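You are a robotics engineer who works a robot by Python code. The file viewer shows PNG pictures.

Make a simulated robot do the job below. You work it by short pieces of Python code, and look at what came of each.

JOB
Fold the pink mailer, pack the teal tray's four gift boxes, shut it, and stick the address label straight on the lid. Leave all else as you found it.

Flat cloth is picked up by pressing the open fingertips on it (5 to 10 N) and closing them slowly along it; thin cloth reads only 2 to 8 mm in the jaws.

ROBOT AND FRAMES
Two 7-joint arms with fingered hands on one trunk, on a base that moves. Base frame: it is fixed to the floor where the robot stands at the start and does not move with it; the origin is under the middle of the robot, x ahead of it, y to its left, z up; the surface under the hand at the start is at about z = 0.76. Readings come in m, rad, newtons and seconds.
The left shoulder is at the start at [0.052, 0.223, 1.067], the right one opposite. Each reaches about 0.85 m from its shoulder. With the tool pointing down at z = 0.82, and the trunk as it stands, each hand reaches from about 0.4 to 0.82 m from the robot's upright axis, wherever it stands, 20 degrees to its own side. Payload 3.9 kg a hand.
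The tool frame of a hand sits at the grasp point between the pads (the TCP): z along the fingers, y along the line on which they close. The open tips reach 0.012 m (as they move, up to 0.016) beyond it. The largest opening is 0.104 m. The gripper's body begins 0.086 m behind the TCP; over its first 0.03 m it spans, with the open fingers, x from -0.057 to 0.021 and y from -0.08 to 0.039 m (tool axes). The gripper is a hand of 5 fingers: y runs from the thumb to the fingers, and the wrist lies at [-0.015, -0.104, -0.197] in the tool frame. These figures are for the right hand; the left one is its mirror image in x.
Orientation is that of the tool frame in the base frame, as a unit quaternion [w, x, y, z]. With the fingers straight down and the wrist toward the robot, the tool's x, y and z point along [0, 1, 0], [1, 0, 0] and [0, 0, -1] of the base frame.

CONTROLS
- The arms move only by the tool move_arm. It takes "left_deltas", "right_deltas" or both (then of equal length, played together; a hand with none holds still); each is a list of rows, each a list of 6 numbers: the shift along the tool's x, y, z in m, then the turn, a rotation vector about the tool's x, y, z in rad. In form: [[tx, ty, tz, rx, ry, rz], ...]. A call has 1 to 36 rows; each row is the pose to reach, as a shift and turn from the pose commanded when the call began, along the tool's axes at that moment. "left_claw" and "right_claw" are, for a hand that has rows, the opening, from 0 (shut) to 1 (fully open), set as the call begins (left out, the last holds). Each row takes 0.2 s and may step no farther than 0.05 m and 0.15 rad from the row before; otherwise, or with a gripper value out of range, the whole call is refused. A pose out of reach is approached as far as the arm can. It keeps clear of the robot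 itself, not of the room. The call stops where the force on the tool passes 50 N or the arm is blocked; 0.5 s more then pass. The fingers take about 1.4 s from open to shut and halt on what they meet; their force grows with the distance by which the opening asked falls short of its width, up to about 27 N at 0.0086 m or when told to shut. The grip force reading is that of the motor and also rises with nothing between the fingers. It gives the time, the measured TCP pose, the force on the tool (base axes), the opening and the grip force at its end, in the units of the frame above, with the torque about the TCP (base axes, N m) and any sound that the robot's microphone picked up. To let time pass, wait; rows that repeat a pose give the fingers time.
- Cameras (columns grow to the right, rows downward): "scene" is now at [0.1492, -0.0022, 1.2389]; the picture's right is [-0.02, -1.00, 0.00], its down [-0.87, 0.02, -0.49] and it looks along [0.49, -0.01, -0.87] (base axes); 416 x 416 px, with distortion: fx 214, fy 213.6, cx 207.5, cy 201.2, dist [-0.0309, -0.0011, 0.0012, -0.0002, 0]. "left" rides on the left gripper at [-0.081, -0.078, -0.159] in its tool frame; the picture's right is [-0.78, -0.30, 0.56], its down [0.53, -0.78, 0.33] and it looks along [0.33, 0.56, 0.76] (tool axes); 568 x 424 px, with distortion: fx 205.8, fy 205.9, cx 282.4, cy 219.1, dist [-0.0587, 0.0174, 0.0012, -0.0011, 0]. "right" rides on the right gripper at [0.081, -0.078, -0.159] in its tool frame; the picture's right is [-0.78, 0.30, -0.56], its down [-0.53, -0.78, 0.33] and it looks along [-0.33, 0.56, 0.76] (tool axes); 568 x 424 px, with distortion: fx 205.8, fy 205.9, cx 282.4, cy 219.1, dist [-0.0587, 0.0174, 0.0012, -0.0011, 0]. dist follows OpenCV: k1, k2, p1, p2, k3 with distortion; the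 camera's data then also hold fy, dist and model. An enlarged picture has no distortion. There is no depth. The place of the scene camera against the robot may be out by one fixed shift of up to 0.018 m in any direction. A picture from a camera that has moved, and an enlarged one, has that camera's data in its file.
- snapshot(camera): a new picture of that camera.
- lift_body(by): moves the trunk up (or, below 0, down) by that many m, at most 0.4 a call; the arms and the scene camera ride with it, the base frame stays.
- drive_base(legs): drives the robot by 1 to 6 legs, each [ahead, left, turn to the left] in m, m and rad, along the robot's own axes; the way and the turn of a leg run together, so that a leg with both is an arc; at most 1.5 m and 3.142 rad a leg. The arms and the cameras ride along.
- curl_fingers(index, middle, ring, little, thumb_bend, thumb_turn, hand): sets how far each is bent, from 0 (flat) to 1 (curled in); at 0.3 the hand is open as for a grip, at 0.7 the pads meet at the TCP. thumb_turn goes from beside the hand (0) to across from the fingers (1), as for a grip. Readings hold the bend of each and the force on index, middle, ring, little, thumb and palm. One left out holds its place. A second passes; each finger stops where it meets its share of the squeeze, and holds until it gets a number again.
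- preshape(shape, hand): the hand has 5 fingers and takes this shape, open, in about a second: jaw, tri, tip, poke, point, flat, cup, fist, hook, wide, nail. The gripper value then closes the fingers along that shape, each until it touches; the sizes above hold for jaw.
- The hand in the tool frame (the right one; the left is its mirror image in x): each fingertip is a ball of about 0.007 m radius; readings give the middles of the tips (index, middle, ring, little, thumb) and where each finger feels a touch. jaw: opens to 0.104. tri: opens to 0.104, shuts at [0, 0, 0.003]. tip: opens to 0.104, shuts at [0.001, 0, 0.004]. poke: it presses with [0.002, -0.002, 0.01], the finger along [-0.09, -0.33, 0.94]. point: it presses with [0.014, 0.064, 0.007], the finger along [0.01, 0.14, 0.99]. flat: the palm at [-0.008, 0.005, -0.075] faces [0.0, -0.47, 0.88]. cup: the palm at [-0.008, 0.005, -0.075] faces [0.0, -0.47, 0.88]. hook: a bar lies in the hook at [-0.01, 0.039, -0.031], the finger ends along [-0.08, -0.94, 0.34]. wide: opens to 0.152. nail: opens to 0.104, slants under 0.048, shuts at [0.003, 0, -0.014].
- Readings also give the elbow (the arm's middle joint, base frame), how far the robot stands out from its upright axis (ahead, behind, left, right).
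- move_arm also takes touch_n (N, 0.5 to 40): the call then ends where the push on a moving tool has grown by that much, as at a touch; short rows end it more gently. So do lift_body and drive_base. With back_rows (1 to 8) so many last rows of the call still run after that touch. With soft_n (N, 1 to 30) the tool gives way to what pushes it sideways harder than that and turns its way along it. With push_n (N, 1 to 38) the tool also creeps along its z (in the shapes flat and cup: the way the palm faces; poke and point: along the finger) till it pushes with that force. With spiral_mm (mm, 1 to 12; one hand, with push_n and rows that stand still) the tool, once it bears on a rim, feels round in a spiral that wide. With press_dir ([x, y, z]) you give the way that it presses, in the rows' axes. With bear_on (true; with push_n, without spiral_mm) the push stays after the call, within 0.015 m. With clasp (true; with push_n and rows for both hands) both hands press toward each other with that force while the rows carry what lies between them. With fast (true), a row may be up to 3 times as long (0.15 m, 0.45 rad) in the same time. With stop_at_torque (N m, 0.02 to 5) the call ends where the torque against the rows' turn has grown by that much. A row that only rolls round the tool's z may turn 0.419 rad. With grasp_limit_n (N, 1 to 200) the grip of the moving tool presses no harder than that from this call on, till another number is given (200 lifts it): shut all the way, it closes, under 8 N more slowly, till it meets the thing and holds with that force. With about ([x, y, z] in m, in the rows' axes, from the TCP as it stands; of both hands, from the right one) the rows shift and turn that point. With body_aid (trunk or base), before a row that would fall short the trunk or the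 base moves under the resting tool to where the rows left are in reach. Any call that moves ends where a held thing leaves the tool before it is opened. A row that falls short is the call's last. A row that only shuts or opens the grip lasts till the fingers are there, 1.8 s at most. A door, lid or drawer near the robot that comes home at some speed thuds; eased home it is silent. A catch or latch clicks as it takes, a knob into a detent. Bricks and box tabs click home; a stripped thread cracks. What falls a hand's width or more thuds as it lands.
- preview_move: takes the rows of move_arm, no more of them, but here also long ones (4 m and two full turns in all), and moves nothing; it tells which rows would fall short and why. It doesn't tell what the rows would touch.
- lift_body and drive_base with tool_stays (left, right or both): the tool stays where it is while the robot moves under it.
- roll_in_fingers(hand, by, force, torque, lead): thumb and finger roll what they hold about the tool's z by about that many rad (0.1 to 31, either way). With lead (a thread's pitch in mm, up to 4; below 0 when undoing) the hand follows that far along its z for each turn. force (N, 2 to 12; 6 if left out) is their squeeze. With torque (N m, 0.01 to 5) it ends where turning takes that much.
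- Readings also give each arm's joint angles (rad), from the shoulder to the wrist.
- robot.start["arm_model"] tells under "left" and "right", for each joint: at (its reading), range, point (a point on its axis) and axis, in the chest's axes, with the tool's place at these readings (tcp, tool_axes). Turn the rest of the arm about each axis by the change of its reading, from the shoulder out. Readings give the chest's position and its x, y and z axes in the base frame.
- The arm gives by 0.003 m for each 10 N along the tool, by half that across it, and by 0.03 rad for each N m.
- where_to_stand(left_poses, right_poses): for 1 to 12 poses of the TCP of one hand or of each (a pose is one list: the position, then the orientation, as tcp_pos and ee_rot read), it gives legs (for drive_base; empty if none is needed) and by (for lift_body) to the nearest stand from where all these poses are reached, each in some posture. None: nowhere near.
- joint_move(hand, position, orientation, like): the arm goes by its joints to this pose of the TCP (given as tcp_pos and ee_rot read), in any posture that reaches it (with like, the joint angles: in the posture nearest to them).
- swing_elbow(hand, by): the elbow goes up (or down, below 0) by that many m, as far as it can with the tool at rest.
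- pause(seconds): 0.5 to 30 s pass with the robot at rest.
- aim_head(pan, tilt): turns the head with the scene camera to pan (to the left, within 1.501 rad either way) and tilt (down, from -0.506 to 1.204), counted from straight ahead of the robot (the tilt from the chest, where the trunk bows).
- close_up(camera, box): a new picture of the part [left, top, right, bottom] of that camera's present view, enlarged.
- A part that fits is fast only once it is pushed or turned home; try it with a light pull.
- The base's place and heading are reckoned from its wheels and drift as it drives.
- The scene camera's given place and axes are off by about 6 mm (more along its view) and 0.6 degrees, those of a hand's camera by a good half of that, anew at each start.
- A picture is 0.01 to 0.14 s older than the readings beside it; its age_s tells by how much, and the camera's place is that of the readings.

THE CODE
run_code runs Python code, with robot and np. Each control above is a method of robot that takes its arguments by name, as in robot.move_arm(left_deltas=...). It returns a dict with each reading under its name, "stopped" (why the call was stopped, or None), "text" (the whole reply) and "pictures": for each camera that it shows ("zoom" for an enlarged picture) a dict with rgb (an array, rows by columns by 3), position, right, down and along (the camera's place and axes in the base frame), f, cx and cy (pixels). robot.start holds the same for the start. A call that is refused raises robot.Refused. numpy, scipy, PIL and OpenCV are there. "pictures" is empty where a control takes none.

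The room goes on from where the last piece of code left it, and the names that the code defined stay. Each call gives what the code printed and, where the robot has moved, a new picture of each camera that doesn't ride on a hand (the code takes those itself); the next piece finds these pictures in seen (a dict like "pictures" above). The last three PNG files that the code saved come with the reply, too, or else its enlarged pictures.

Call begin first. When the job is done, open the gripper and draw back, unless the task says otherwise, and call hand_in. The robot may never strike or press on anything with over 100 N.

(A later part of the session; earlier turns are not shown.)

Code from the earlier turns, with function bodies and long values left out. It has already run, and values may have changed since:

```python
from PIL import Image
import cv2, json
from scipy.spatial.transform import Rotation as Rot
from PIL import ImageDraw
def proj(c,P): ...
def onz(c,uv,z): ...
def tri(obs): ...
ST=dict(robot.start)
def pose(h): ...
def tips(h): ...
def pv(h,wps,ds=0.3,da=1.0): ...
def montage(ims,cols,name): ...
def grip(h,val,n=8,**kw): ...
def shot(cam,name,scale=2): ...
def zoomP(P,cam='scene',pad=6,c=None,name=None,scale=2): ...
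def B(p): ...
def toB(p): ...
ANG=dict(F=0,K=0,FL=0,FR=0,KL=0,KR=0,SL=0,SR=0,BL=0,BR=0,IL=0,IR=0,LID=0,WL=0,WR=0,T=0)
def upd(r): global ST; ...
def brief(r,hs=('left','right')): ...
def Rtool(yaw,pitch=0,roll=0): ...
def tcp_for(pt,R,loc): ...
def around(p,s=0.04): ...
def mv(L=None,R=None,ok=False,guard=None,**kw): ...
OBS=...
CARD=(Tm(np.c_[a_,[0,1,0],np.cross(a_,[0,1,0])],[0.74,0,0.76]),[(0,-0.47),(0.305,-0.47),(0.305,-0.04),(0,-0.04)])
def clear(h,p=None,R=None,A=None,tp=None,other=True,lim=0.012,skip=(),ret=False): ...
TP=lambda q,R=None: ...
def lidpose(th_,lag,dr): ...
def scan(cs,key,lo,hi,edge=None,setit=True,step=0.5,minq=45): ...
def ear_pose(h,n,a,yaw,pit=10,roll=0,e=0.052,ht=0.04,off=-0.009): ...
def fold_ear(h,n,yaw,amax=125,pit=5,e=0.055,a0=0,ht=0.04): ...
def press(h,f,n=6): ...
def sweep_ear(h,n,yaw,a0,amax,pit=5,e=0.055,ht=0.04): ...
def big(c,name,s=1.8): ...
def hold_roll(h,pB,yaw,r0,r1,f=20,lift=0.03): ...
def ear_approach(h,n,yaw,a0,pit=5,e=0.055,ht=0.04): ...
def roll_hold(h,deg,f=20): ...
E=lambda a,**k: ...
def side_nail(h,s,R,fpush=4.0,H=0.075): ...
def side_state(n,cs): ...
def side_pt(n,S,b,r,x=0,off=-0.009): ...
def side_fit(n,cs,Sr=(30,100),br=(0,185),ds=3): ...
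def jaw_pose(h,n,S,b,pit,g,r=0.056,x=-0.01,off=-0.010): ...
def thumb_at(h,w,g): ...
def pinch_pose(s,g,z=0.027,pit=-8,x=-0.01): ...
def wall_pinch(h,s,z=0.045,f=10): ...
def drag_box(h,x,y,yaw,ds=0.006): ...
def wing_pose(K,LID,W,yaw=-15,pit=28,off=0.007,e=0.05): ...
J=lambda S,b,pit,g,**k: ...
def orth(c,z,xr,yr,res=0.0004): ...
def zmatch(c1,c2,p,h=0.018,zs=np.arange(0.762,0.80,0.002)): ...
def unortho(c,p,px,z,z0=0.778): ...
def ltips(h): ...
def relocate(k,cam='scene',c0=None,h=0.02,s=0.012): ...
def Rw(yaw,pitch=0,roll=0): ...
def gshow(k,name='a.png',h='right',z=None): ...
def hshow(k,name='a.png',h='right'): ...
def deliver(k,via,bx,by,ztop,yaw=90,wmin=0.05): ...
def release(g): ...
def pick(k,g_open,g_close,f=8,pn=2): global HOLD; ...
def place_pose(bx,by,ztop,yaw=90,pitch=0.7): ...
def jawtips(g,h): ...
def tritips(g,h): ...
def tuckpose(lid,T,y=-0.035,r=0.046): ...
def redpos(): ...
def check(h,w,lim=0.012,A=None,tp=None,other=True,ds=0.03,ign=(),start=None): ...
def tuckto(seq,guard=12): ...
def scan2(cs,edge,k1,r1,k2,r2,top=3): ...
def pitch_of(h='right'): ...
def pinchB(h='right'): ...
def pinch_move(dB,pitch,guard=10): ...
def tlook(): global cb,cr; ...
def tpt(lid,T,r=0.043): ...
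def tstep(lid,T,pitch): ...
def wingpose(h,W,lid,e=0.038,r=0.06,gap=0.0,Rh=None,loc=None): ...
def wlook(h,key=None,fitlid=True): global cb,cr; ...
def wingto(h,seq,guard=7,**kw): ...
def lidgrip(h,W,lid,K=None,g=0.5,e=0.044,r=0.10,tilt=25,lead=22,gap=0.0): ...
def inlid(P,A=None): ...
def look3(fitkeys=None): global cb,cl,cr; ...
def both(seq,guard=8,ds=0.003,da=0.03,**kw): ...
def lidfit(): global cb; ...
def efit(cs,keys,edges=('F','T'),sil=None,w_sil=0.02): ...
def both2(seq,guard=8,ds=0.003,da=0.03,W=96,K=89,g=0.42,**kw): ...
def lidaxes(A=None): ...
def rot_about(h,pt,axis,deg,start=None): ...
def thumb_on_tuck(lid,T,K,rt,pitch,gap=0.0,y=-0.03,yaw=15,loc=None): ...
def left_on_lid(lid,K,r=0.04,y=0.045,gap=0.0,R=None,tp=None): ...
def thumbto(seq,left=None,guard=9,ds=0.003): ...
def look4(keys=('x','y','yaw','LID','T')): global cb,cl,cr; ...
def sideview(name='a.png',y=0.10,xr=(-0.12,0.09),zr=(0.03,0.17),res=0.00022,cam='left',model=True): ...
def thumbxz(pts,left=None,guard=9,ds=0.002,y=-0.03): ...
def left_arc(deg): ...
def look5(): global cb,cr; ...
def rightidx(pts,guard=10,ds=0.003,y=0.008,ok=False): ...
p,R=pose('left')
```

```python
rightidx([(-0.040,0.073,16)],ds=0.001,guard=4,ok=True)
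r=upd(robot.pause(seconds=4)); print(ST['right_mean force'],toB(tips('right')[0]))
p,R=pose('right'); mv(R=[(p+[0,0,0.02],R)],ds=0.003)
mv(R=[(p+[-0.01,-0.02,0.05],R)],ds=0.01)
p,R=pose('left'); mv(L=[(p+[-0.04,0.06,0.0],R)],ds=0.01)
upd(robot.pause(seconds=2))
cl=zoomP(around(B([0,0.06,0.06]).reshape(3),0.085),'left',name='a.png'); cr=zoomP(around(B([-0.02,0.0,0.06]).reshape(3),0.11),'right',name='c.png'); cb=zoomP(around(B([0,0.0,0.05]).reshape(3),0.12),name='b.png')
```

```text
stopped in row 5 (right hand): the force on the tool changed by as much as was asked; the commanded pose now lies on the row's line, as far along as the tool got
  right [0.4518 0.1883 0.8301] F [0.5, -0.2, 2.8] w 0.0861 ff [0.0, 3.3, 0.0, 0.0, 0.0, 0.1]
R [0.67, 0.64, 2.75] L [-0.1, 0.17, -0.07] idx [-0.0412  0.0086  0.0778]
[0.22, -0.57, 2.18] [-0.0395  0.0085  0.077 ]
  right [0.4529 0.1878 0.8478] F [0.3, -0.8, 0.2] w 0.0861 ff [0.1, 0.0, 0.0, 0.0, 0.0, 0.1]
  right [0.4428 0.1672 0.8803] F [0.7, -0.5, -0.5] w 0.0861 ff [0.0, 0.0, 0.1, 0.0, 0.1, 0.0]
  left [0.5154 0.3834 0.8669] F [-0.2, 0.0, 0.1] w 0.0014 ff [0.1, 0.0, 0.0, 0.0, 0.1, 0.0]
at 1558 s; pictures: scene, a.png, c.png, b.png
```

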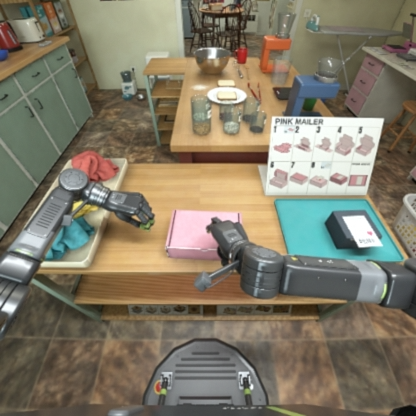

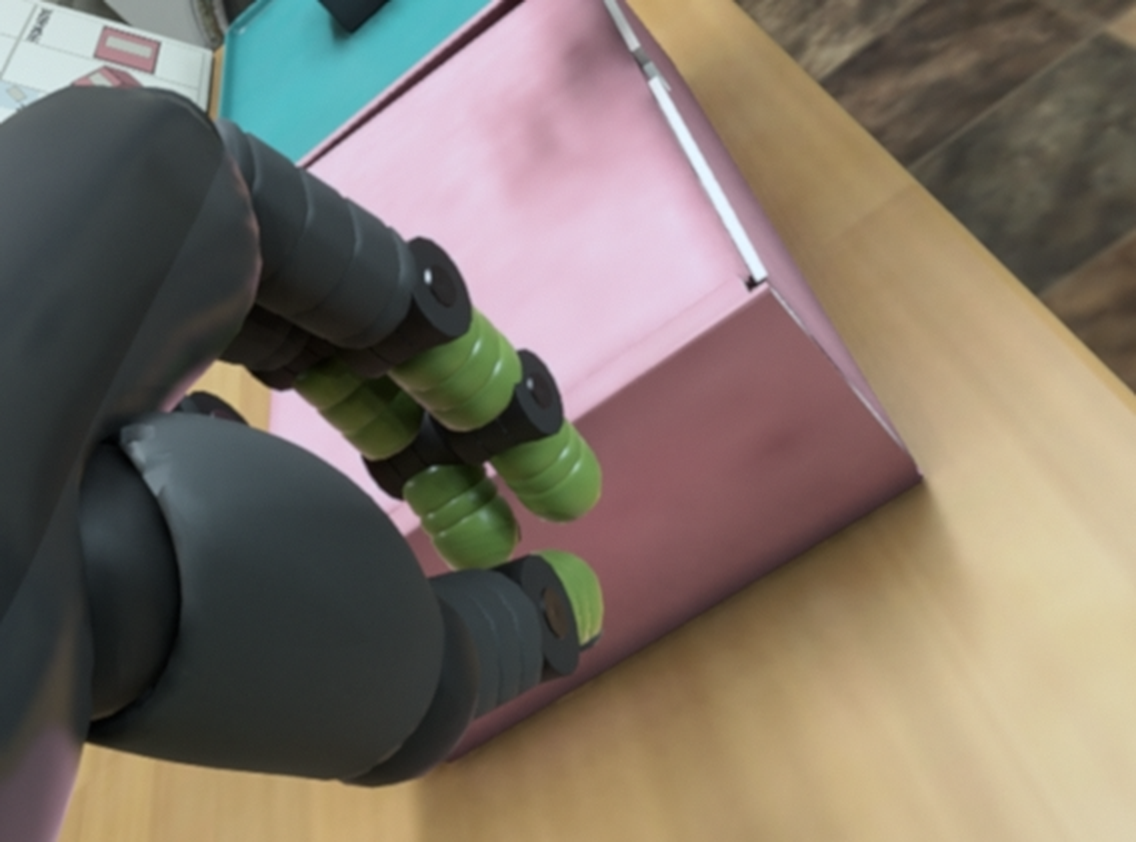

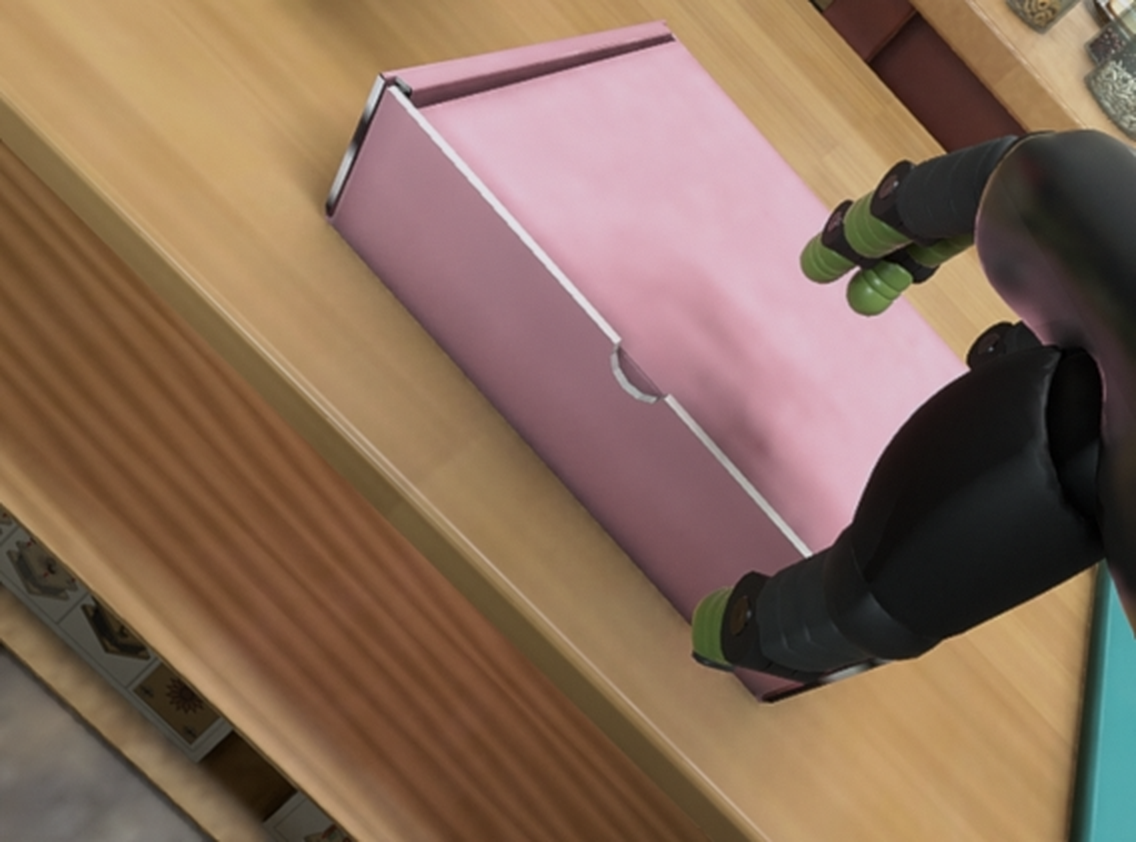

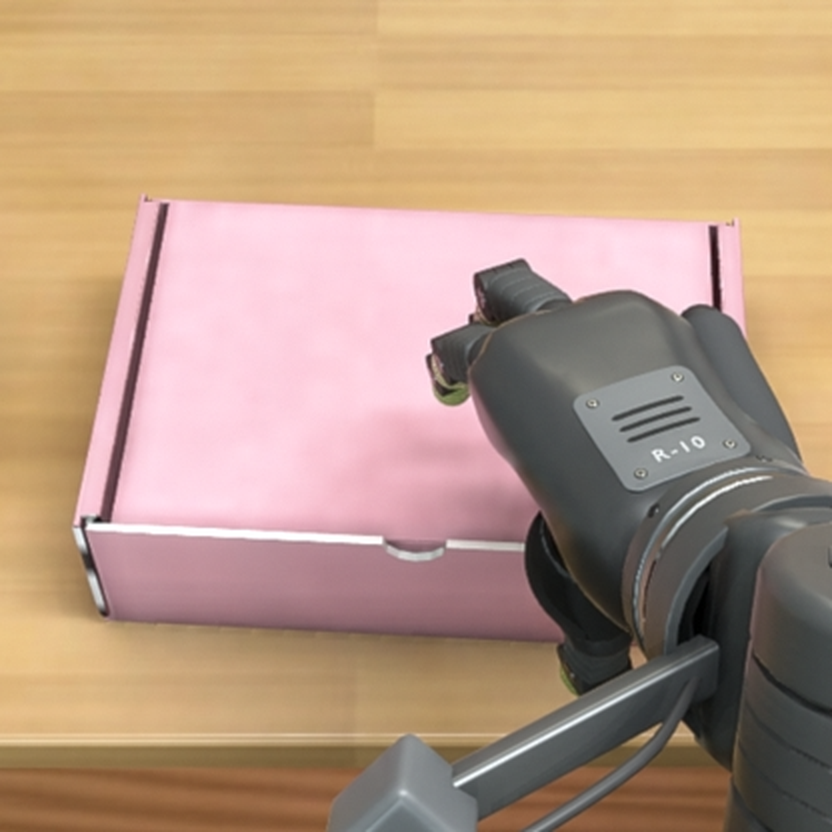

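```python
ANG.update(LID=92,T=89,K=89.5,F=90,WL=88,WR=88)
p,R=pose('right'); pl,Rl=pose('left')
wr=[(p+[0.01,-0.03,0.06],R),(np.array([0.50,-0.02,0.97]),Rw(25,10))]
wl=[(pl+[0,0.02,0.07],Rl),(np.array([0.50,0.50,0.97]),Rtool(-50,10))]
check('right',wr,lim=0.03); check('left',wl,lim=0.03); pv('right',wr); pv('left',wl)
mv(R=wr,L=wl,ds=0.02,da=0.08)
r=upd(robot.drive_base(legs=[[0.0,-0.33,-0.01]])); print(r['stopped'],ST['robot x, y, heading'],ST['stands out'])
print(CARD)
zc=zoomP([[0.75,-0.29,0.78],[0.75,-0.47,0.78],[0.81,-0.29,0.89],[0.81,-0.47,0.89]],name='a.png')
shot('right','b.png')
```

```text
right reach 0.285-0.329 {}
left reach 0.418-0.532 {}
right every row is in reach
left every row is in reach
  left [0.4993 0.4988 0.9719] F [-0.4, -0.3, 0.4] w 0.0014 ff [0.1, 0.0, 0.0, 0.0, 0.0, 0.1]
  right [ 0.5005 -0.02    0.9684] F [-0.3, -1.1, -0.1] w 0.0861 ff [0.0, 0.1, 0.0, 0.0, 0.0, 0.0]
None [0.0537, -0.1279, -0.002] [0.509, 0.342, 0.562, 0.598]
(array([[ 0.4786,  0.    , -0.878 ,  0.74  ],
       [ 0.    ,  1.    ,  0.    ,  0.    ],
       [ 0.878 ,  0.    ,  0.4786,  0.76  ],
       [ 0.    ,  0.    ,  0.    ,  1.    ]]), [(0, -0.47), (0.305, -0.47), (0.305, -0.04), (0, -0.04)])
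at 1565 s; pictures: scene, a.png, b.png
```

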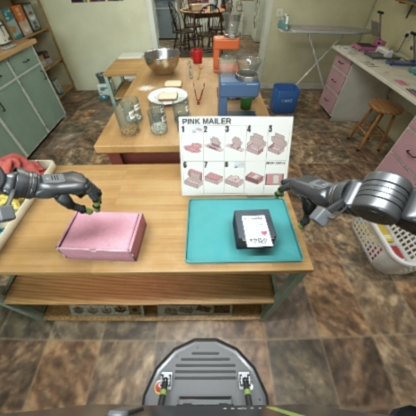

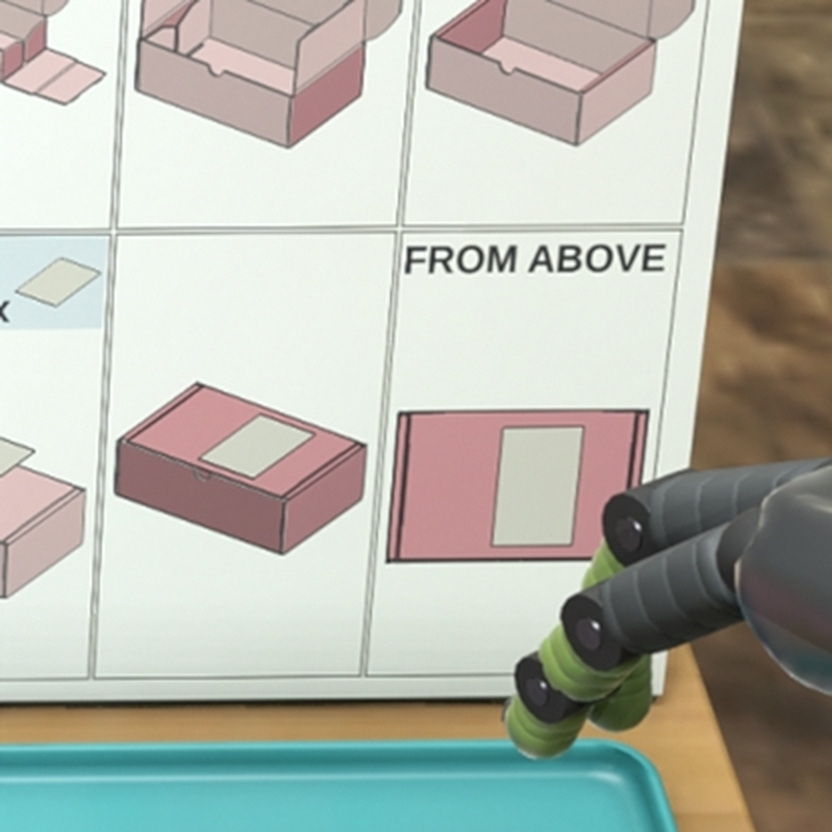

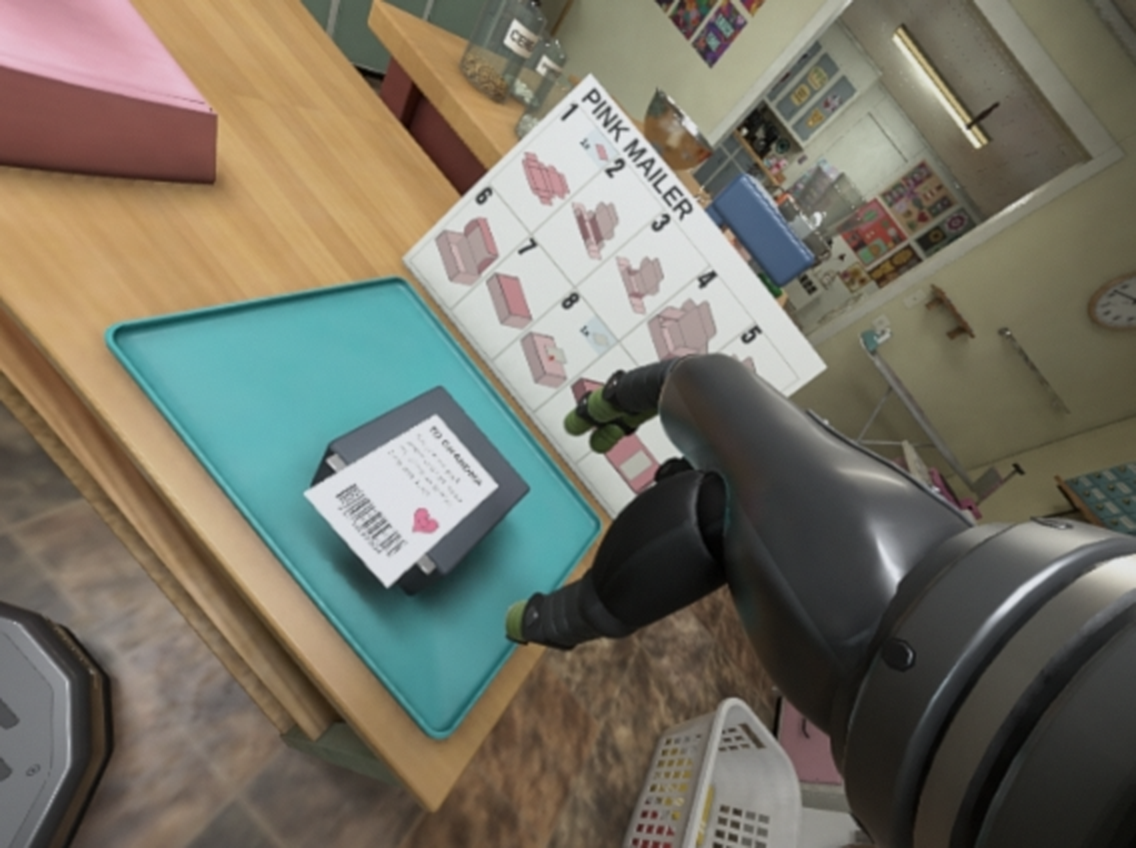

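```python
LP=np.array([0.52,-0.298,0.843])
def label_quad(c,thr=None):
    im=c['rgb'].astype(np.float32); g=im.min(2); sat=im.max(2)-g
    thr=thr or (np.percentile(g,97)*0.72)
    m=((g>thr)&(sat<0.22*im.max(2))).astype(np.uint8)
    m=cv2.morphologyEx(m,cv2.MORPH_OPEN,np.ones((3,3),np.uint8))
    cs,_=cv2.findContours(m,cv2.RETR_EXTERNAL,cv2.CHAIN_APPROX_NONE); k=max(cs,key=cv2.contourArea)[:,0,:].astype(float)
    hull=cv2.convexHull(k.astype(np.float32))
    for eps in np.linspace(2,60,40):
        q=cv2.approxPolyDP(hull,eps,True)[:,0,:]
        if len(q)<=4: break
    L=[]
    for i in range(4):
        a,b=q[i],q[(i+1)%4]; d=(b-a)/np.linalg.norm(b-a); n=np.array([-d[1],d[0]]); t=(k-a)@d; e=(k-a)@n
        s=(abs(e)<4)&(t>8)&(t<np.linalg.norm(b-a)-8); vx,vy,x0,y0=cv2.fitLine(k[s].astype(np.float32),cv2.DIST_HUBER,0,0.01,0.01).ravel(); L.append((np.array([x0,y0]),np.array([vx,vy])))
    Q=[]
    for i in range(4):
        (p1,d1),(p2,d2)=L[i-1],L[i]; t=np.linalg.solve(np.c_[d1,-d2],p2-p1); Q.append(p1+d1*t[0])
    return np.array(Q)
def order(c,Q,z):
    P=np.array([onz(c,q,z).reshape(3) for q in Q]); m=P.mean(0); ang=np.arctan2(P[:,1]-m[1],P[:,0]-m[0]); i=np.argsort(ang); return Q[i]   # near-right, far-right, far-left, near-left
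box8=[LP+[a*0.07,b*0.05,0] for a in(-1,1) for b in(-1,1)]
Z={cam:zoomP(box8,cam,pad=3) for cam in('scene','right','left')}
Qs={}; ims=[]
for cam,c in Z.items():
    I=Image.fromarray(c['rgb']); 
    try:
        Qs[cam]=order(c,label_quad(c),0.843); ImageDraw.Draw(I).line([tuple(q) for q in np.r_[Qs[cam],Qs[cam][:1]]],fill=(255,0,0))
    except Exception as e: print(cam,e)
    ims.append(I)
montage(ims,3,'a.png')
for i in range(4):
    print([tri([(Z[a],Qs[a][i]),(Z[b],Qs[b][i])]) for a,b in(('scene','right'),('scene','left'),('right','left')) if a in Qs and b in Qs])
```

```text
[(array([ 0.4647, -0.337 ,  0.8355]), [0.0004265677388409016, 0.00042656773884097927]), (array([ 0.4623, -0.3361,  0.8384]), [0.00033559808498370464, 0.0003355980849835576]), (array([ 0.4631, -0.3367,  0.8382]), [0.000999284585456499, 0.0009992845854562829])]
[(array([ 0.5783, -0.3319,  0.8376]), [0.0008913709322082075, 0.0008913709322081521]), (array([ 0.5765, -0.3314,  0.8381]), [0.000289868435248594, 0.00028986843524869693]), (array([ 0.5774, -0.3319,  0.8384]), [0.0011779425311269848, 0.0011779425311269174])]
[(array([ 0.5747, -0.2557,  0.8383]), [0.0009024403804604867, 0.0009024403804605101]), (array([ 0.5732, -0.2555,  0.8384]), [0.0002672204040937398, 0.0002672204040935358]), (array([ 0.574 , -0.2559,  0.8388]), [0.0011706560138267483, 0.0011706560138268027])]
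[(array([ 0.4607, -0.2603,  0.8374]), [0.0005938495816772534, 0.0005938495816770497]), (array([ 0.4591, -0.2602,  0.8385]), [0.0003073665320245961, 0.0003073665320246728]), (array([ 0.4599, -0.2604,  0.8385]), [0.000991227659612241, 0.0009912276596121784])]
at 1565 s; pictures: a.png
```

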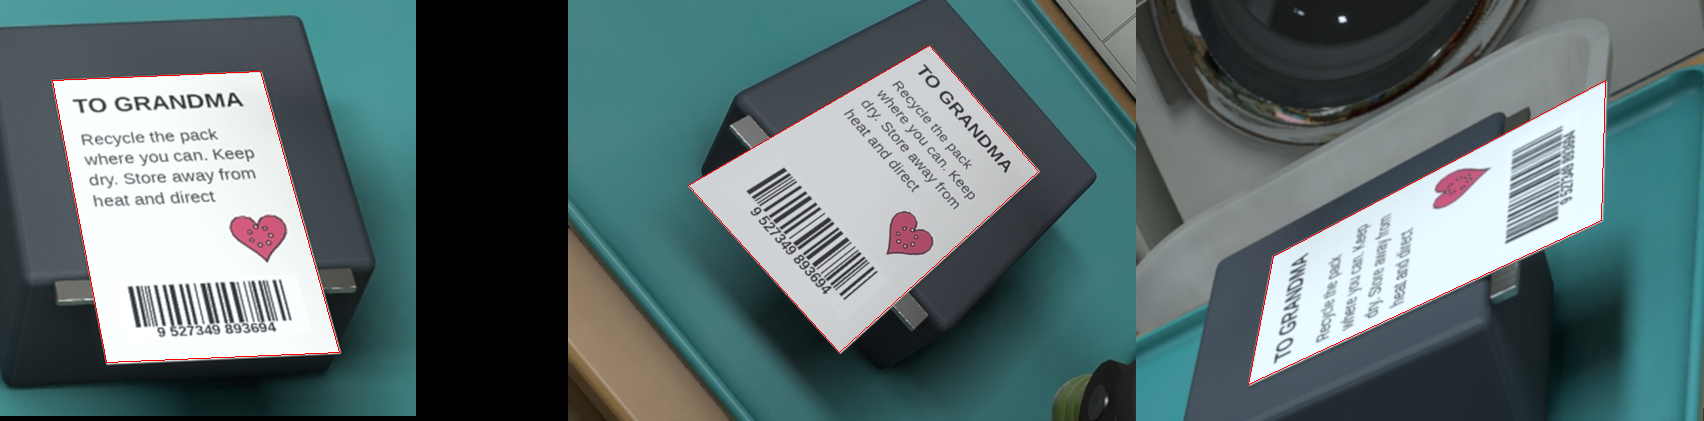

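```python
LC=np.array([np.mean([tri([(Z[a],Qs[a][i]),(Z[b],Qs[b][i])])[0] for a,b in(('scene','left'),('right','left'))],0) for i in range(4)]); print(np.round(LC,4))
lab_ex=(LC[1]+LC[2]-LC[0]-LC[3])/2; LAB_L=np.linalg.norm(lab_ex); lab_yaw=np.degrees(np.arctan2(lab_ex[1],lab_ex[0])); LAB_W=np.linalg.norm((LC[2]+LC[3]-LC[0]-LC[1])/2); print(LAB_L,LAB_W,lab_yaw)
near=(LC[0]+LC[3])/2; OBS['disp']=([0.485,-0.36,0.76],[0.602,-0.235,0.838]); OBS.pop('label',None); OBS['rimF']=([0.44,-0.452,0.75],[0.448,-0.07,0.773])
OBS['table']=([0.418,-0.485,0.70],[0.946,0.85,0.76])
Rl_=Rw(lab_yaw,88); pp_=tcp_for(near+lab_ex/LAB_L*0.010,Rl_,np.array([0,0,0.004])); print(pp_)
t3=tritips(0.25,'right')
wr=[(np.array([0.47,-0.34,0.95]),Rw(10,45)),(pp_+[-0.03,0,0.05],Rl_),(pp_+[-0.03,0,0],Rl_),(pp_,Rl_)]
check('right',wr,tp=t3,lim=0.03); pv('right',wr)
Rp=Rtool(0,72); pq=tcp_for(B([-0.048,-0.0175,0.105]).reshape(3),Rp,np.array([0,0,0.004]))
clear('right',pq,Rp,tp=tritips(0,'right'),lim=0.03,other=False)
q=Rot.from_matrix(Rp).as_quat(); r=robot.where_to_stand(right_poses=[list(pq)+[q[3],*q[:3]]]); print(r['text'][:300])
print(ST['chest position'],ST['chest axes'],ST['trunk travel left (down, up)'])
```

```text
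[[ 0.4627 -0.3364  0.8383]
 [ 0.5769 -0.3316  0.8382]
 [ 0.5736 -0.2557  0.8386]
 [ 0.4595 -0.2603  0.8385]]
0.11426042424097385 0.07607700037794696 2.3407902536676684
[ 0.4671 -0.2981  0.8385]
right reach 0.284-0.523 {'rimF': (18, 'th', [0.467, -0.298, 0.839]), 'disp': (9, 'tip4', [0.467, -0.298, 0.839]), 'tray': (28, 'th', [0.467, -0.298, 0.839])}
right every row is in reach
right reach 0.697 [(9, 'F', 'th'), (12, 'LID', 'th'), (14, 'T', 'th')]
legs: [[0.0, 0.15, 0.0]]
by: -0.2
[0.0289, -0.1277, 1.2242] [[0.9999, -0.0051, -0.0115], [0.0051, 1.0, 0.0005], [0.0115, -0.0006, 0.9999]] [-0.339, 0.052]
at 1565 s; pictures: scene
```

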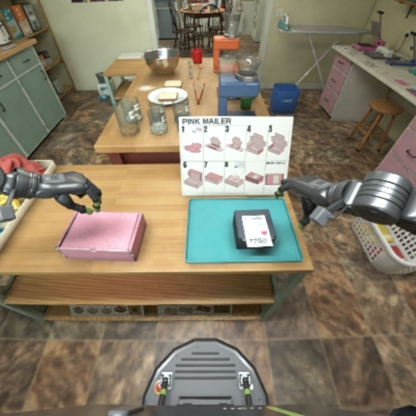

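```python
wr[0]=(np.array([0.49,-0.36,0.93]),Rw(10,45))
pv('right',wr)
mv(R=wr[:2],ds=0.015,da=0.06,right_claw=0.22,guard=8); print(ST['right_elbow'],ST['right_joint angles'])
mv(R=wr[2:3],ds=0.008,guard=4,hold=2)
print(np.round(tips('right'),4).tolist(),ltips('right'))
def labshow(name='a.png',cams=('right','left','scene'),Q=None,ctr=None,s=0.075):
    ims=[]; Q=LC if Q is None else Q; global ZZ; ZZ={}
    for cam in cams:
        c=zoomP(list(Q)+around(pose('right')[0],0.02),cam,pad=5); ZZ[cam]=c; k=1.0 if cam!='scene' else 1.02
        I=Image.fromarray(c['rgb']); d=ImageDraw.Draw(I); d.line([tuple(u) for u in proj(c,np.r_[Q,Q[:1]])],fill=(255,0,0))
        for t in tips('right')[[0,1,4]]:
            u=proj(c,[t])[0]; d.ellipse([u[0]-2,u[1]-2,u[0]+2,u[1]+2],outline=(255,255,0))
        ims.append(I)
    montage(ims,len(ims),name)
labshow()
```

```text
right every row is in reach
  right [ 0.4367 -0.2964  0.8887] F [-0.4, 0.0, 0.6] w 0.0213 ff [0.0, 0.1, 0.0, 0.1, 0.0, 0.1]
[0.1053, -0.5402, 0.9552] [0.136, 0.667, -1.208, 1.616, -1.967, -1.478, 2.302]
  right [ 0.4389 -0.2988  0.8375] F [-0.2, -0.1, -0.5] w 0.0213 ff [0.0, 0.0, 0.1, 0.1, 0.0, 0.0]
[[0.4427, -0.2893, 0.857], [0.4439, -0.3077, 0.8561], [0.3845, -0.3254, 0.8314], [0.3785, -0.3386, 0.8316], [0.4412, -0.2983, 0.8187]] [[0.0093, 0.0196, 0.0036], [-0.0092, 0.0187, 0.0041], [-0.0243, -0.0078, -0.0553], [-0.0372, -0.0079, -0.0618], [0.0005, -0.0187, 0.0029]]
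at 1574 s; pictures: scene, a.png
```

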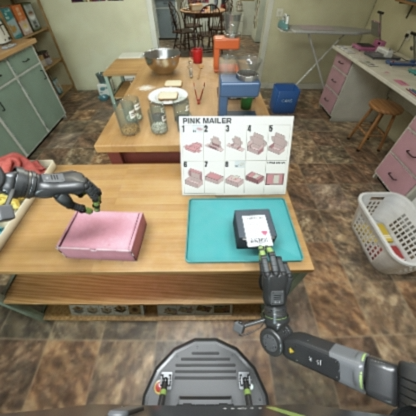

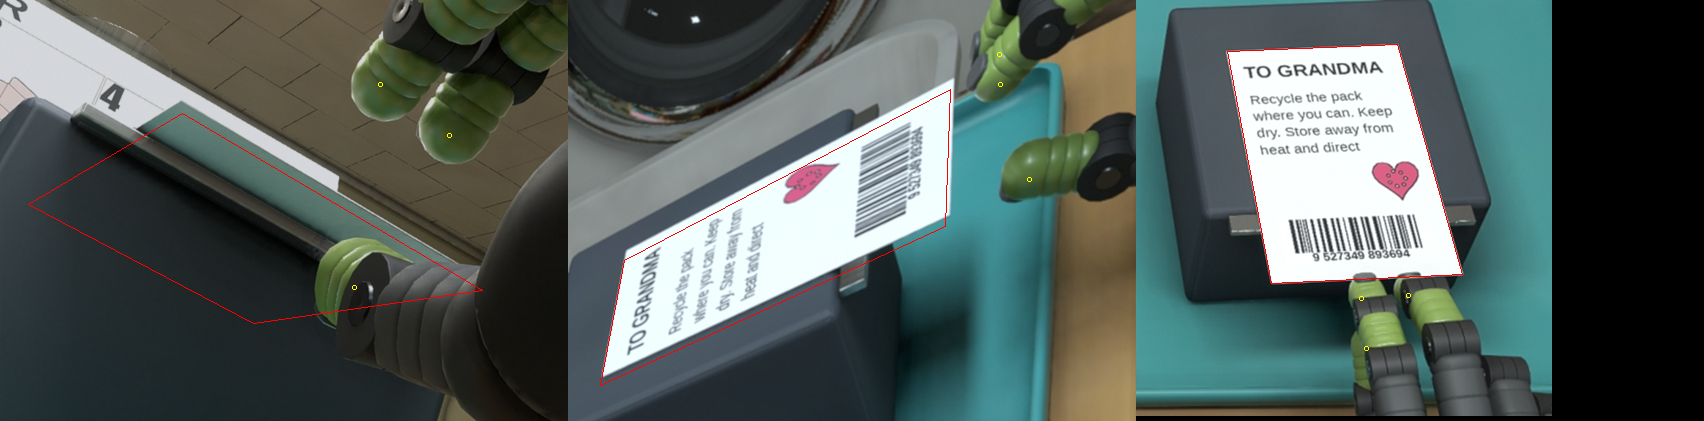

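```python
Q2={cam:order(ZZ[cam],label_quad(ZZ[cam]),0.84) for cam in('scene','left')}
print(tri([(ZZ['right'],np.array([181.,100.5])),(ZZ['scene'],Q2['scene'][3])]))
for i in range(4): print(tri([(ZZ['left'],Q2['left'][i]),(ZZ['scene'],Q2['scene'][i])]))
big(ZZ['right'],'a.png',2)
```

```text
(array([ 0.4588, -0.2593,  0.8404]), [0.0004668102769073366, 0.00046681027690736673])
(array([ 0.4609, -0.3346,  0.8423]), [4.007977478568682e-05, 4.007977478542571e-05])
(array([ 0.5741, -0.33  ,  0.8422]), [0.00015298223809387127, 0.00015298223809395478])
(array([ 0.5709, -0.2547,  0.8423]), [0.00023873883821053747, 0.0002387388382105421])
(array([ 0.4579, -0.2594,  0.8422]), [0.0001087108237541227, 0.00010871082375403323])
at 1574 s; pictures: a.png
```

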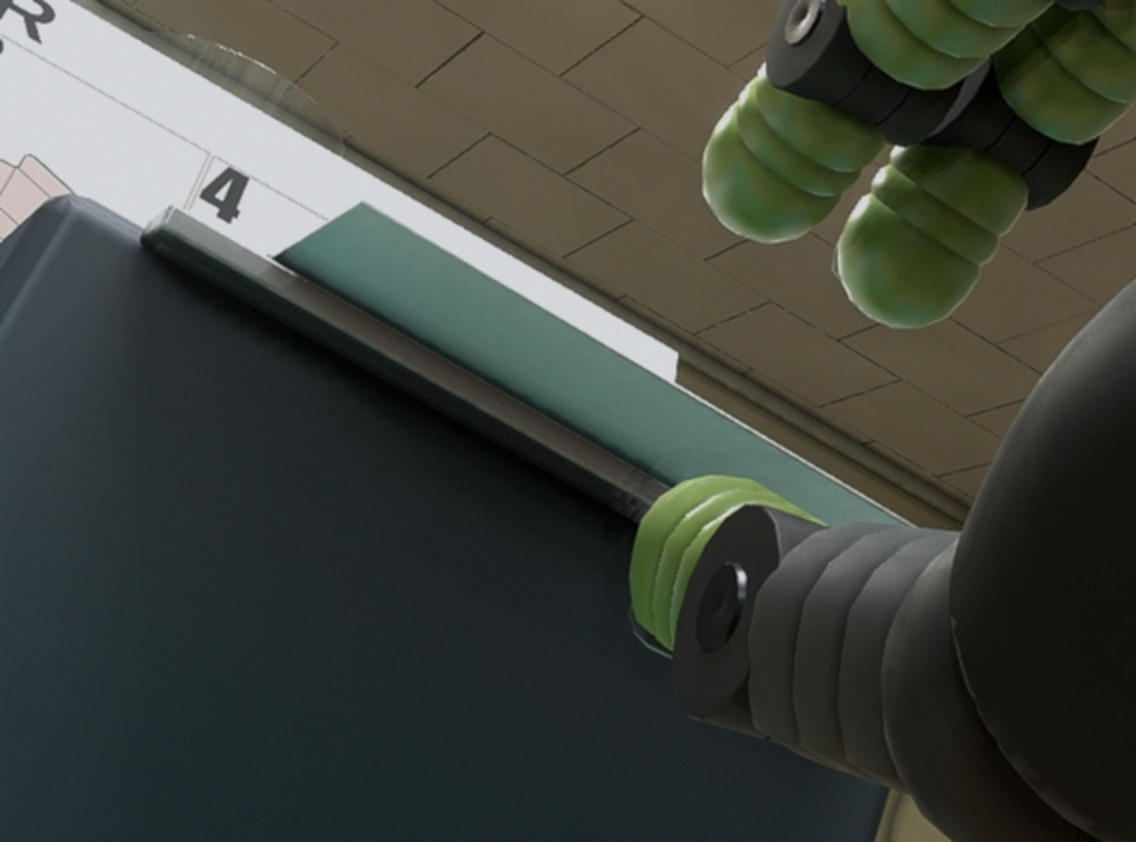

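```python
LC=LC+np.array([-0.0007,0.001,0.002]); near=(LC[0]+LC[3])/2
pp_=tcp_for(near+lab_ex/LAB_L*0.009,Rl_,np.array([0,0.0003,0.004]))
mv(R=[(pp_+[-0.015,0,0],Rl_),(pp_,Rl_)],ds=0.003,guard=2.5,hold=2)
grip('right',0.08,4)
print(np.round(tips('right')[[0,1,4]],4).tolist())
r=grip('right',0.0,8,grasp_limit_n=9); brief(ST,['right']); print(ST['right_mean force'],ST['right_gripper_force'],np.round(tips('right')[[0,1,4]],4).tolist(),ST.get('right_touch'))
labshow()
```

```text
right [ 0.4659 -0.2987  0.8415] F [0.3, 0.7, 0.1] w 0.0213 ff [0.1, 0.1, 0.0, 0.0, 0.0, 0.0]
[[0.4695, -0.2912, 0.852], [0.4703, -0.308, 0.8521], [0.4688, -0.2984, 0.8295]]
  right [ 0.4657 -0.2987  0.8413] F [-0.4, -0.7, -0.2] w 0.0001 ff [4.0, 4.4, 0.0, 0.0, 8.4, 0.1]
[-0.12, -0.01, 0.15] 9.2 [[0.47, -0.2902, 0.8466], [0.4708, -0.3081, 0.8457], [0.4687, -0.2987, 0.8355]] [[0.0091, 0.0004, 0.0042], [-0.009, -0.0002, 0.0037], None, None, [0.0001, 0.0, 0.0036]]
at 1580 s; pictures: scene, a.png
```

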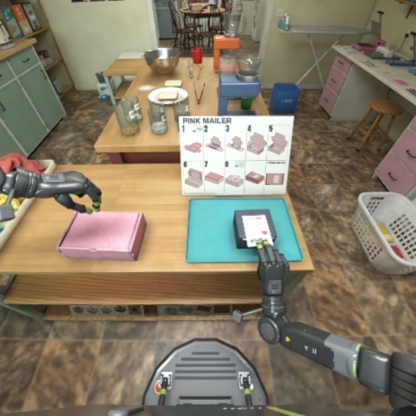

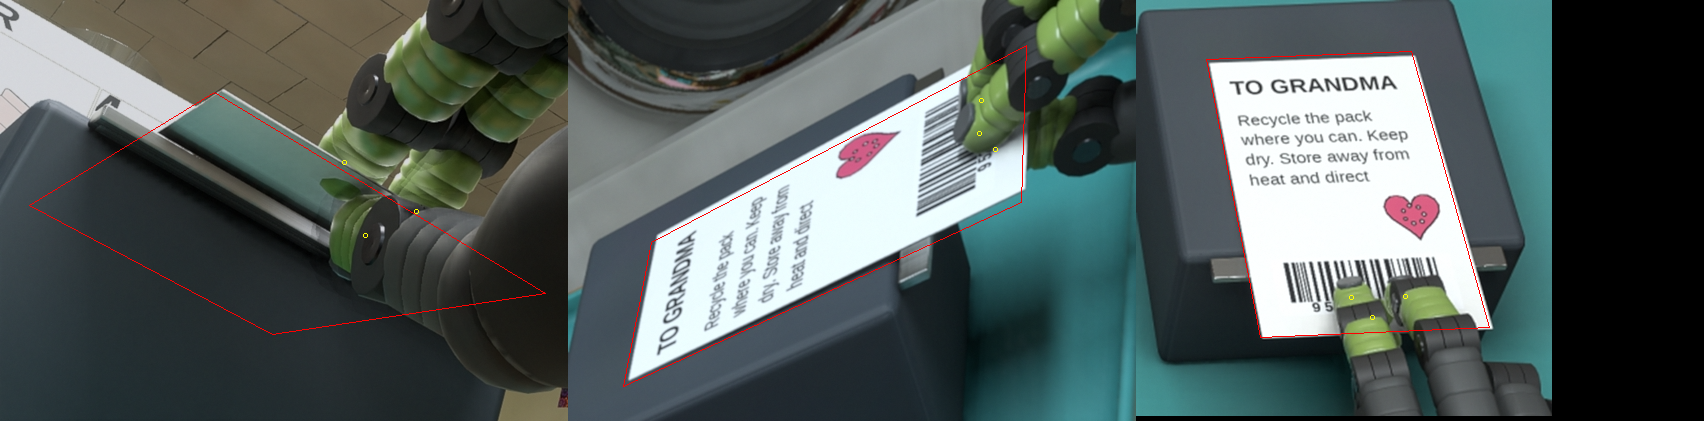

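```python
p,R=pose('right'); p_grasp,R_grasp=p.copy(),R.copy(); LOCQ=(LC-p)@R
r=mv(R=[(p+[-0.004,0,0.010],Rl_)],ds=0.002,guard=3,hold=3); print(ST['right_mean force'])
def labQ(): p,R=pose('right'); return p+LOCQ@R.T
labshow(Q=labQ())
```

```text
right [ 0.4605 -0.2969  0.8507] F [0.8, -0.4, -0.8] w 0.0001 ff [4.1, 4.3, 0.1, 0.0, 8.3, 0.1]
[0.3, -0.16, 0.27]
at 1582 s; pictures: scene, a.png
```

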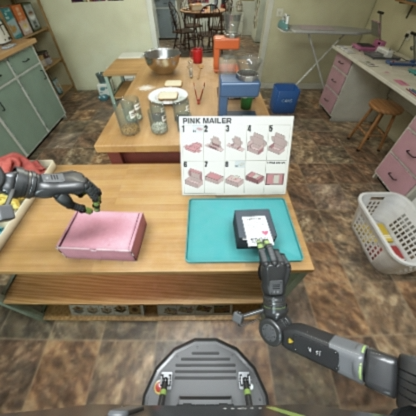

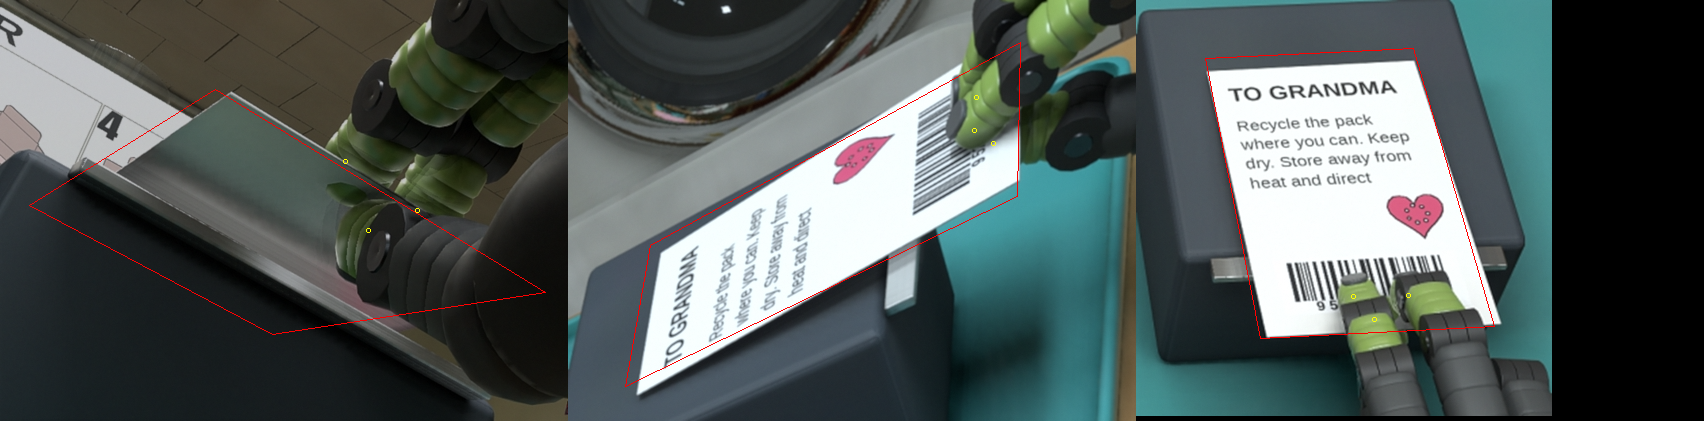

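```python
p,R=pose('right')
r=mv(R=[(p+[-0.003,0,0.04],Rl_)],ds=0.003,guard=3,hold=3); print(ST['right_mean force'],ST['right_finger forces'],ltips('right'))
labshow(Q=labQ())
```

```text
right [ 0.4592 -0.2975  0.8909] F [0.0, 0.7, -0.8] w 0.0001 ff [3.9, 4.6, 0.0, 0.0, 8.5, 0.0]
[0.19, 0.04, 0.01] [3.9, 4.6, 0.0, 0.0, 8.5, 0.0] [[0.0084, 0.0054, 0.0045], [-0.0094, 0.0055, 0.0024], [-0.0256, -0.0045, -0.0656], [-0.0372, -0.0046, -0.0708], [0.0002, -0.0055, 0.0023]]
at 1585 s; pictures: scene, a.png
```

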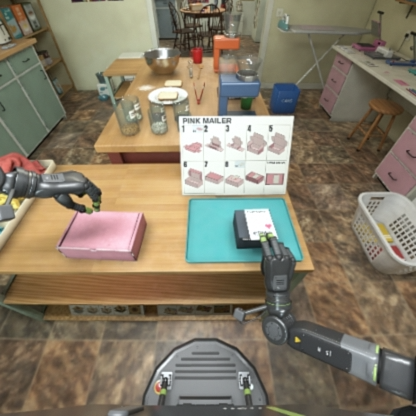

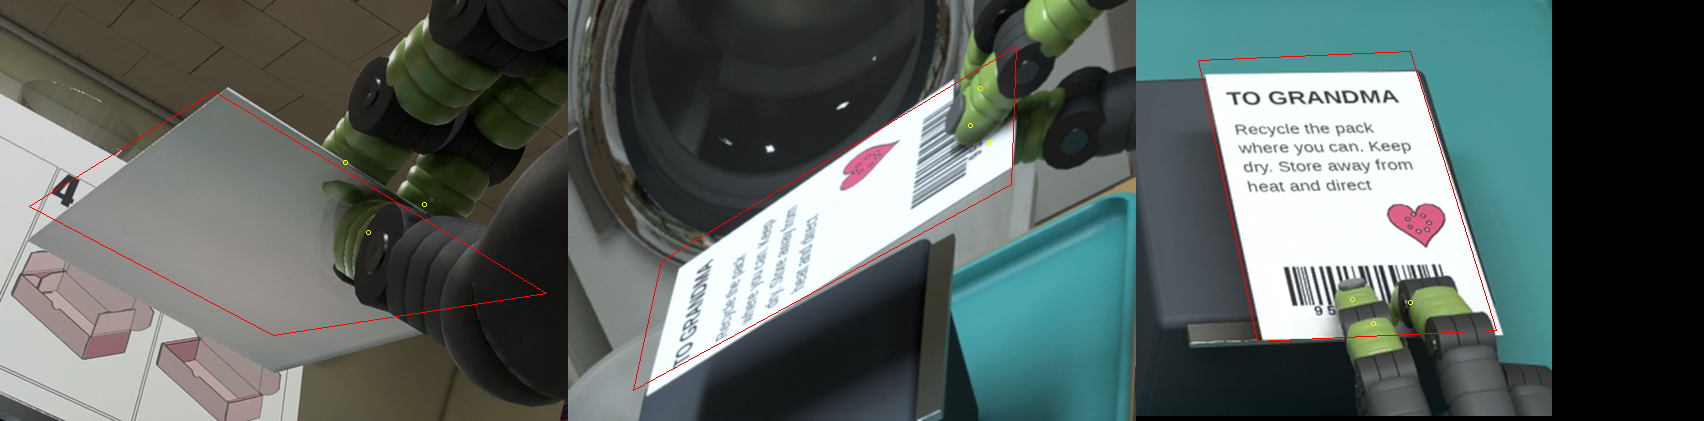

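```python
from scipy.optimize import least_squares
LQ0=np.array([[-1,-1,0],[1,-1,0],[1,1,0],[-1,1,0]])*np.array([LAB_L/2,LAB_W/2,0])
def label_fit(obs,Q0,wts=None):
    c0=Q0.mean(0); ex=Q0[1]+Q0[2]-Q0[0]-Q0[3]; ex/=np.linalg.norm(ex); ey=Q0[2]+Q0[3]-Q0[0]-Q0[1]; ey-=ex*(ex@ey); ey/=np.linalg.norm(ey); R0=np.c_[ex,ey,np.cross(ex,ey)]
    def Qf(v): return c0+v[:3]+LQ0@(Rot.from_rotvec(v[3:]).as_matrix()@R0).T
    def res(v):
        Q=Qf(v); out=[]
        for c,i,uv in obs:
            d=np.linalg.norm(Q[i]-np.array(c['position'])); out+=list((proj(c,[Q[i]])[0]-uv)/c['f']*d*1000*(1.0 if d<0.35 else 0.5))
        return np.array(out)
    s=least_squares(res,np.zeros(6)); Q=Qf(s.x); print('res mm',np.round(abs(s.fun).max(),2)); return Q
def label_info(Q,frame=None):
    Q=Q if frame is None else np.array([toB(q).reshape(3) for q in Q])
    ex=(Q[1]+Q[2]-Q[0]-Q[3])/2; ey=(Q[2]+Q[3]-Q[0]-Q[1])/2
    print('centre',np.round(Q.mean(0),4),'yaw %.1f'%np.degrees(np.arctan2(ex[1],ex[0])),'yaw(short) %.1f'%np.degrees(np.arctan2(-ey[0],ey[1])),'dip %.1f'%np.degrees(np.arcsin(-ex[2]/np.linalg.norm(ex))),'roll(left up) %.1f'%np.degrees(np.arcsin(ey[2]/np.linalg.norm(ey)))); print(np.round(Q,4).tolist())
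qs=order(ZZ['scene'],label_quad(ZZ['scene']),0.885)
obs=[(ZZ['right'],3,np.array([227,88.])),(ZZ['right'],2,np.array([28,240.])),(ZZ['right'],1,np.array([277,372.]))]+[(ZZ['scene'],i,qs[i]) for i in range(4)]
Q=label_fit(obs,labQ()); label_info(Q); p,R=pose('right'); LOCQ=(Q-p)@R; print(np.round(LOCQ,4))
labshow(Q=labQ()); big(ZZ['right'],'b.png',2)
```

```text
res mm 0.4
centre [ 0.5101 -0.2963  0.8864] yaw 1.4 yaw(short) 1.3 dip 4.8 roll(left up) 1.0
[[0.454, -0.3357, 0.8904], [0.5679, -0.333, 0.881], [0.5662, -0.2569, 0.8823], [0.4523, -0.2597, 0.8918]]
[[-0.038  -0.0006 -0.0068]
 [-0.04   -0.0064  0.1073]
 [ 0.036  -0.0052  0.1088]
 [ 0.0381  0.0006 -0.0053]]
at 1585 s; pictures: a.png, b.png
```

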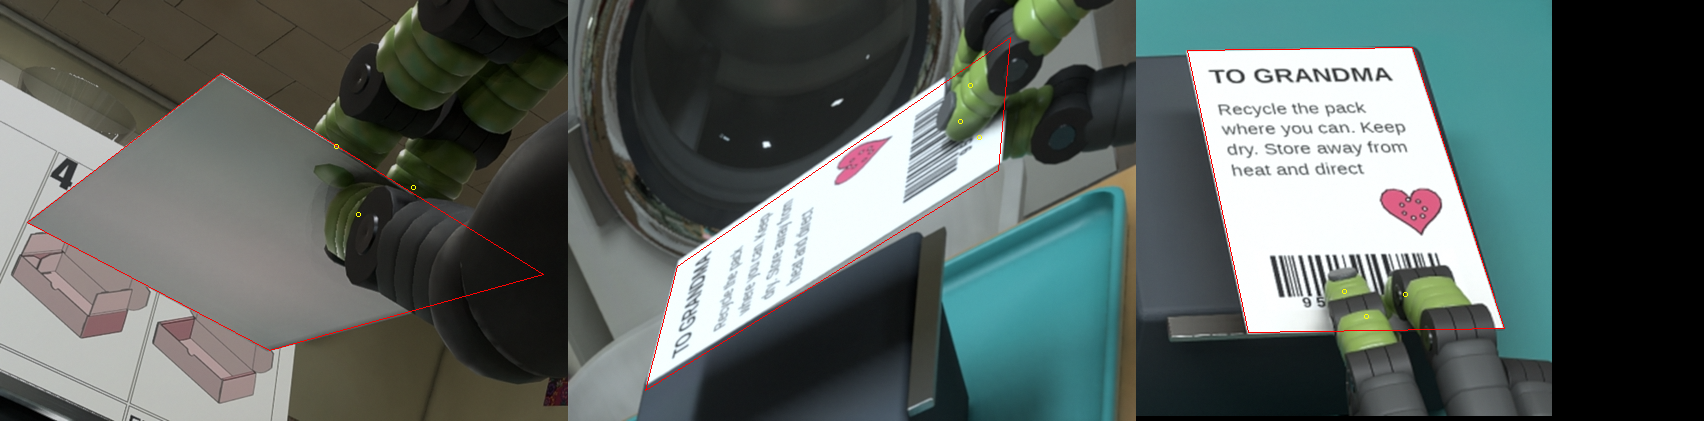

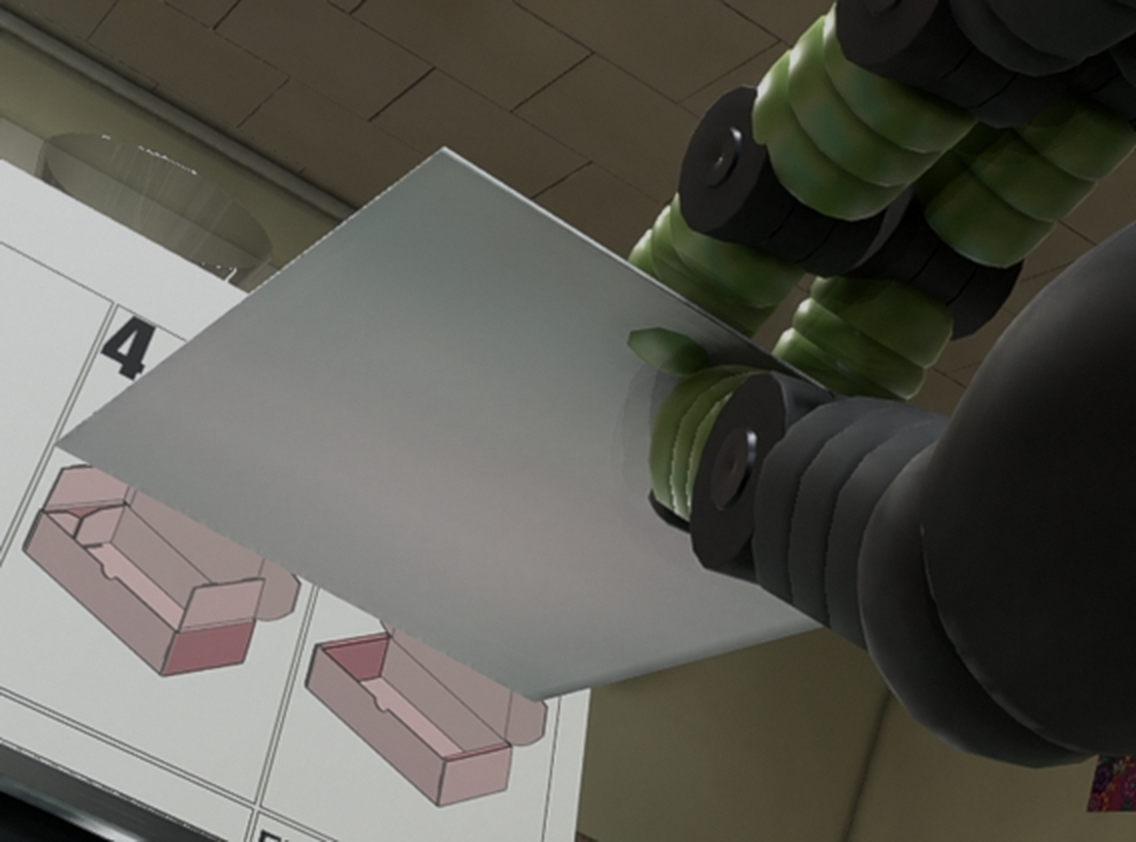

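```python
p,R=pose('right'); mv(R=[(p+[0,0,0.015],R)],ds=0.005)
r=upd(robot.drive_base(legs=[[0.0,0.39,0.002]])); print(r['stopped'],ST['robot x, y, heading'],ST['stands out'],ST['right_finger forces'])
cb=zoomP(around(B([0,-0.03,0.05]).reshape(3),0.14),name='b.png')
shot('left','a.png')
```

```text
right [ 0.4578 -0.2987  0.9068] F [-0.1, -0.1, 0.4] w 0.0001 ff [3.8, 4.7, 0.0, 0.0, 8.5, 0.0]
None [0.0583, 0.2616, -0.003] [0.498, 0.344, 0.562, 0.491] [3.7, 4.5, 0.0, 0.1, 8.2, 0.0]
at 1589 s; pictures: scene, b.png, a.png
```

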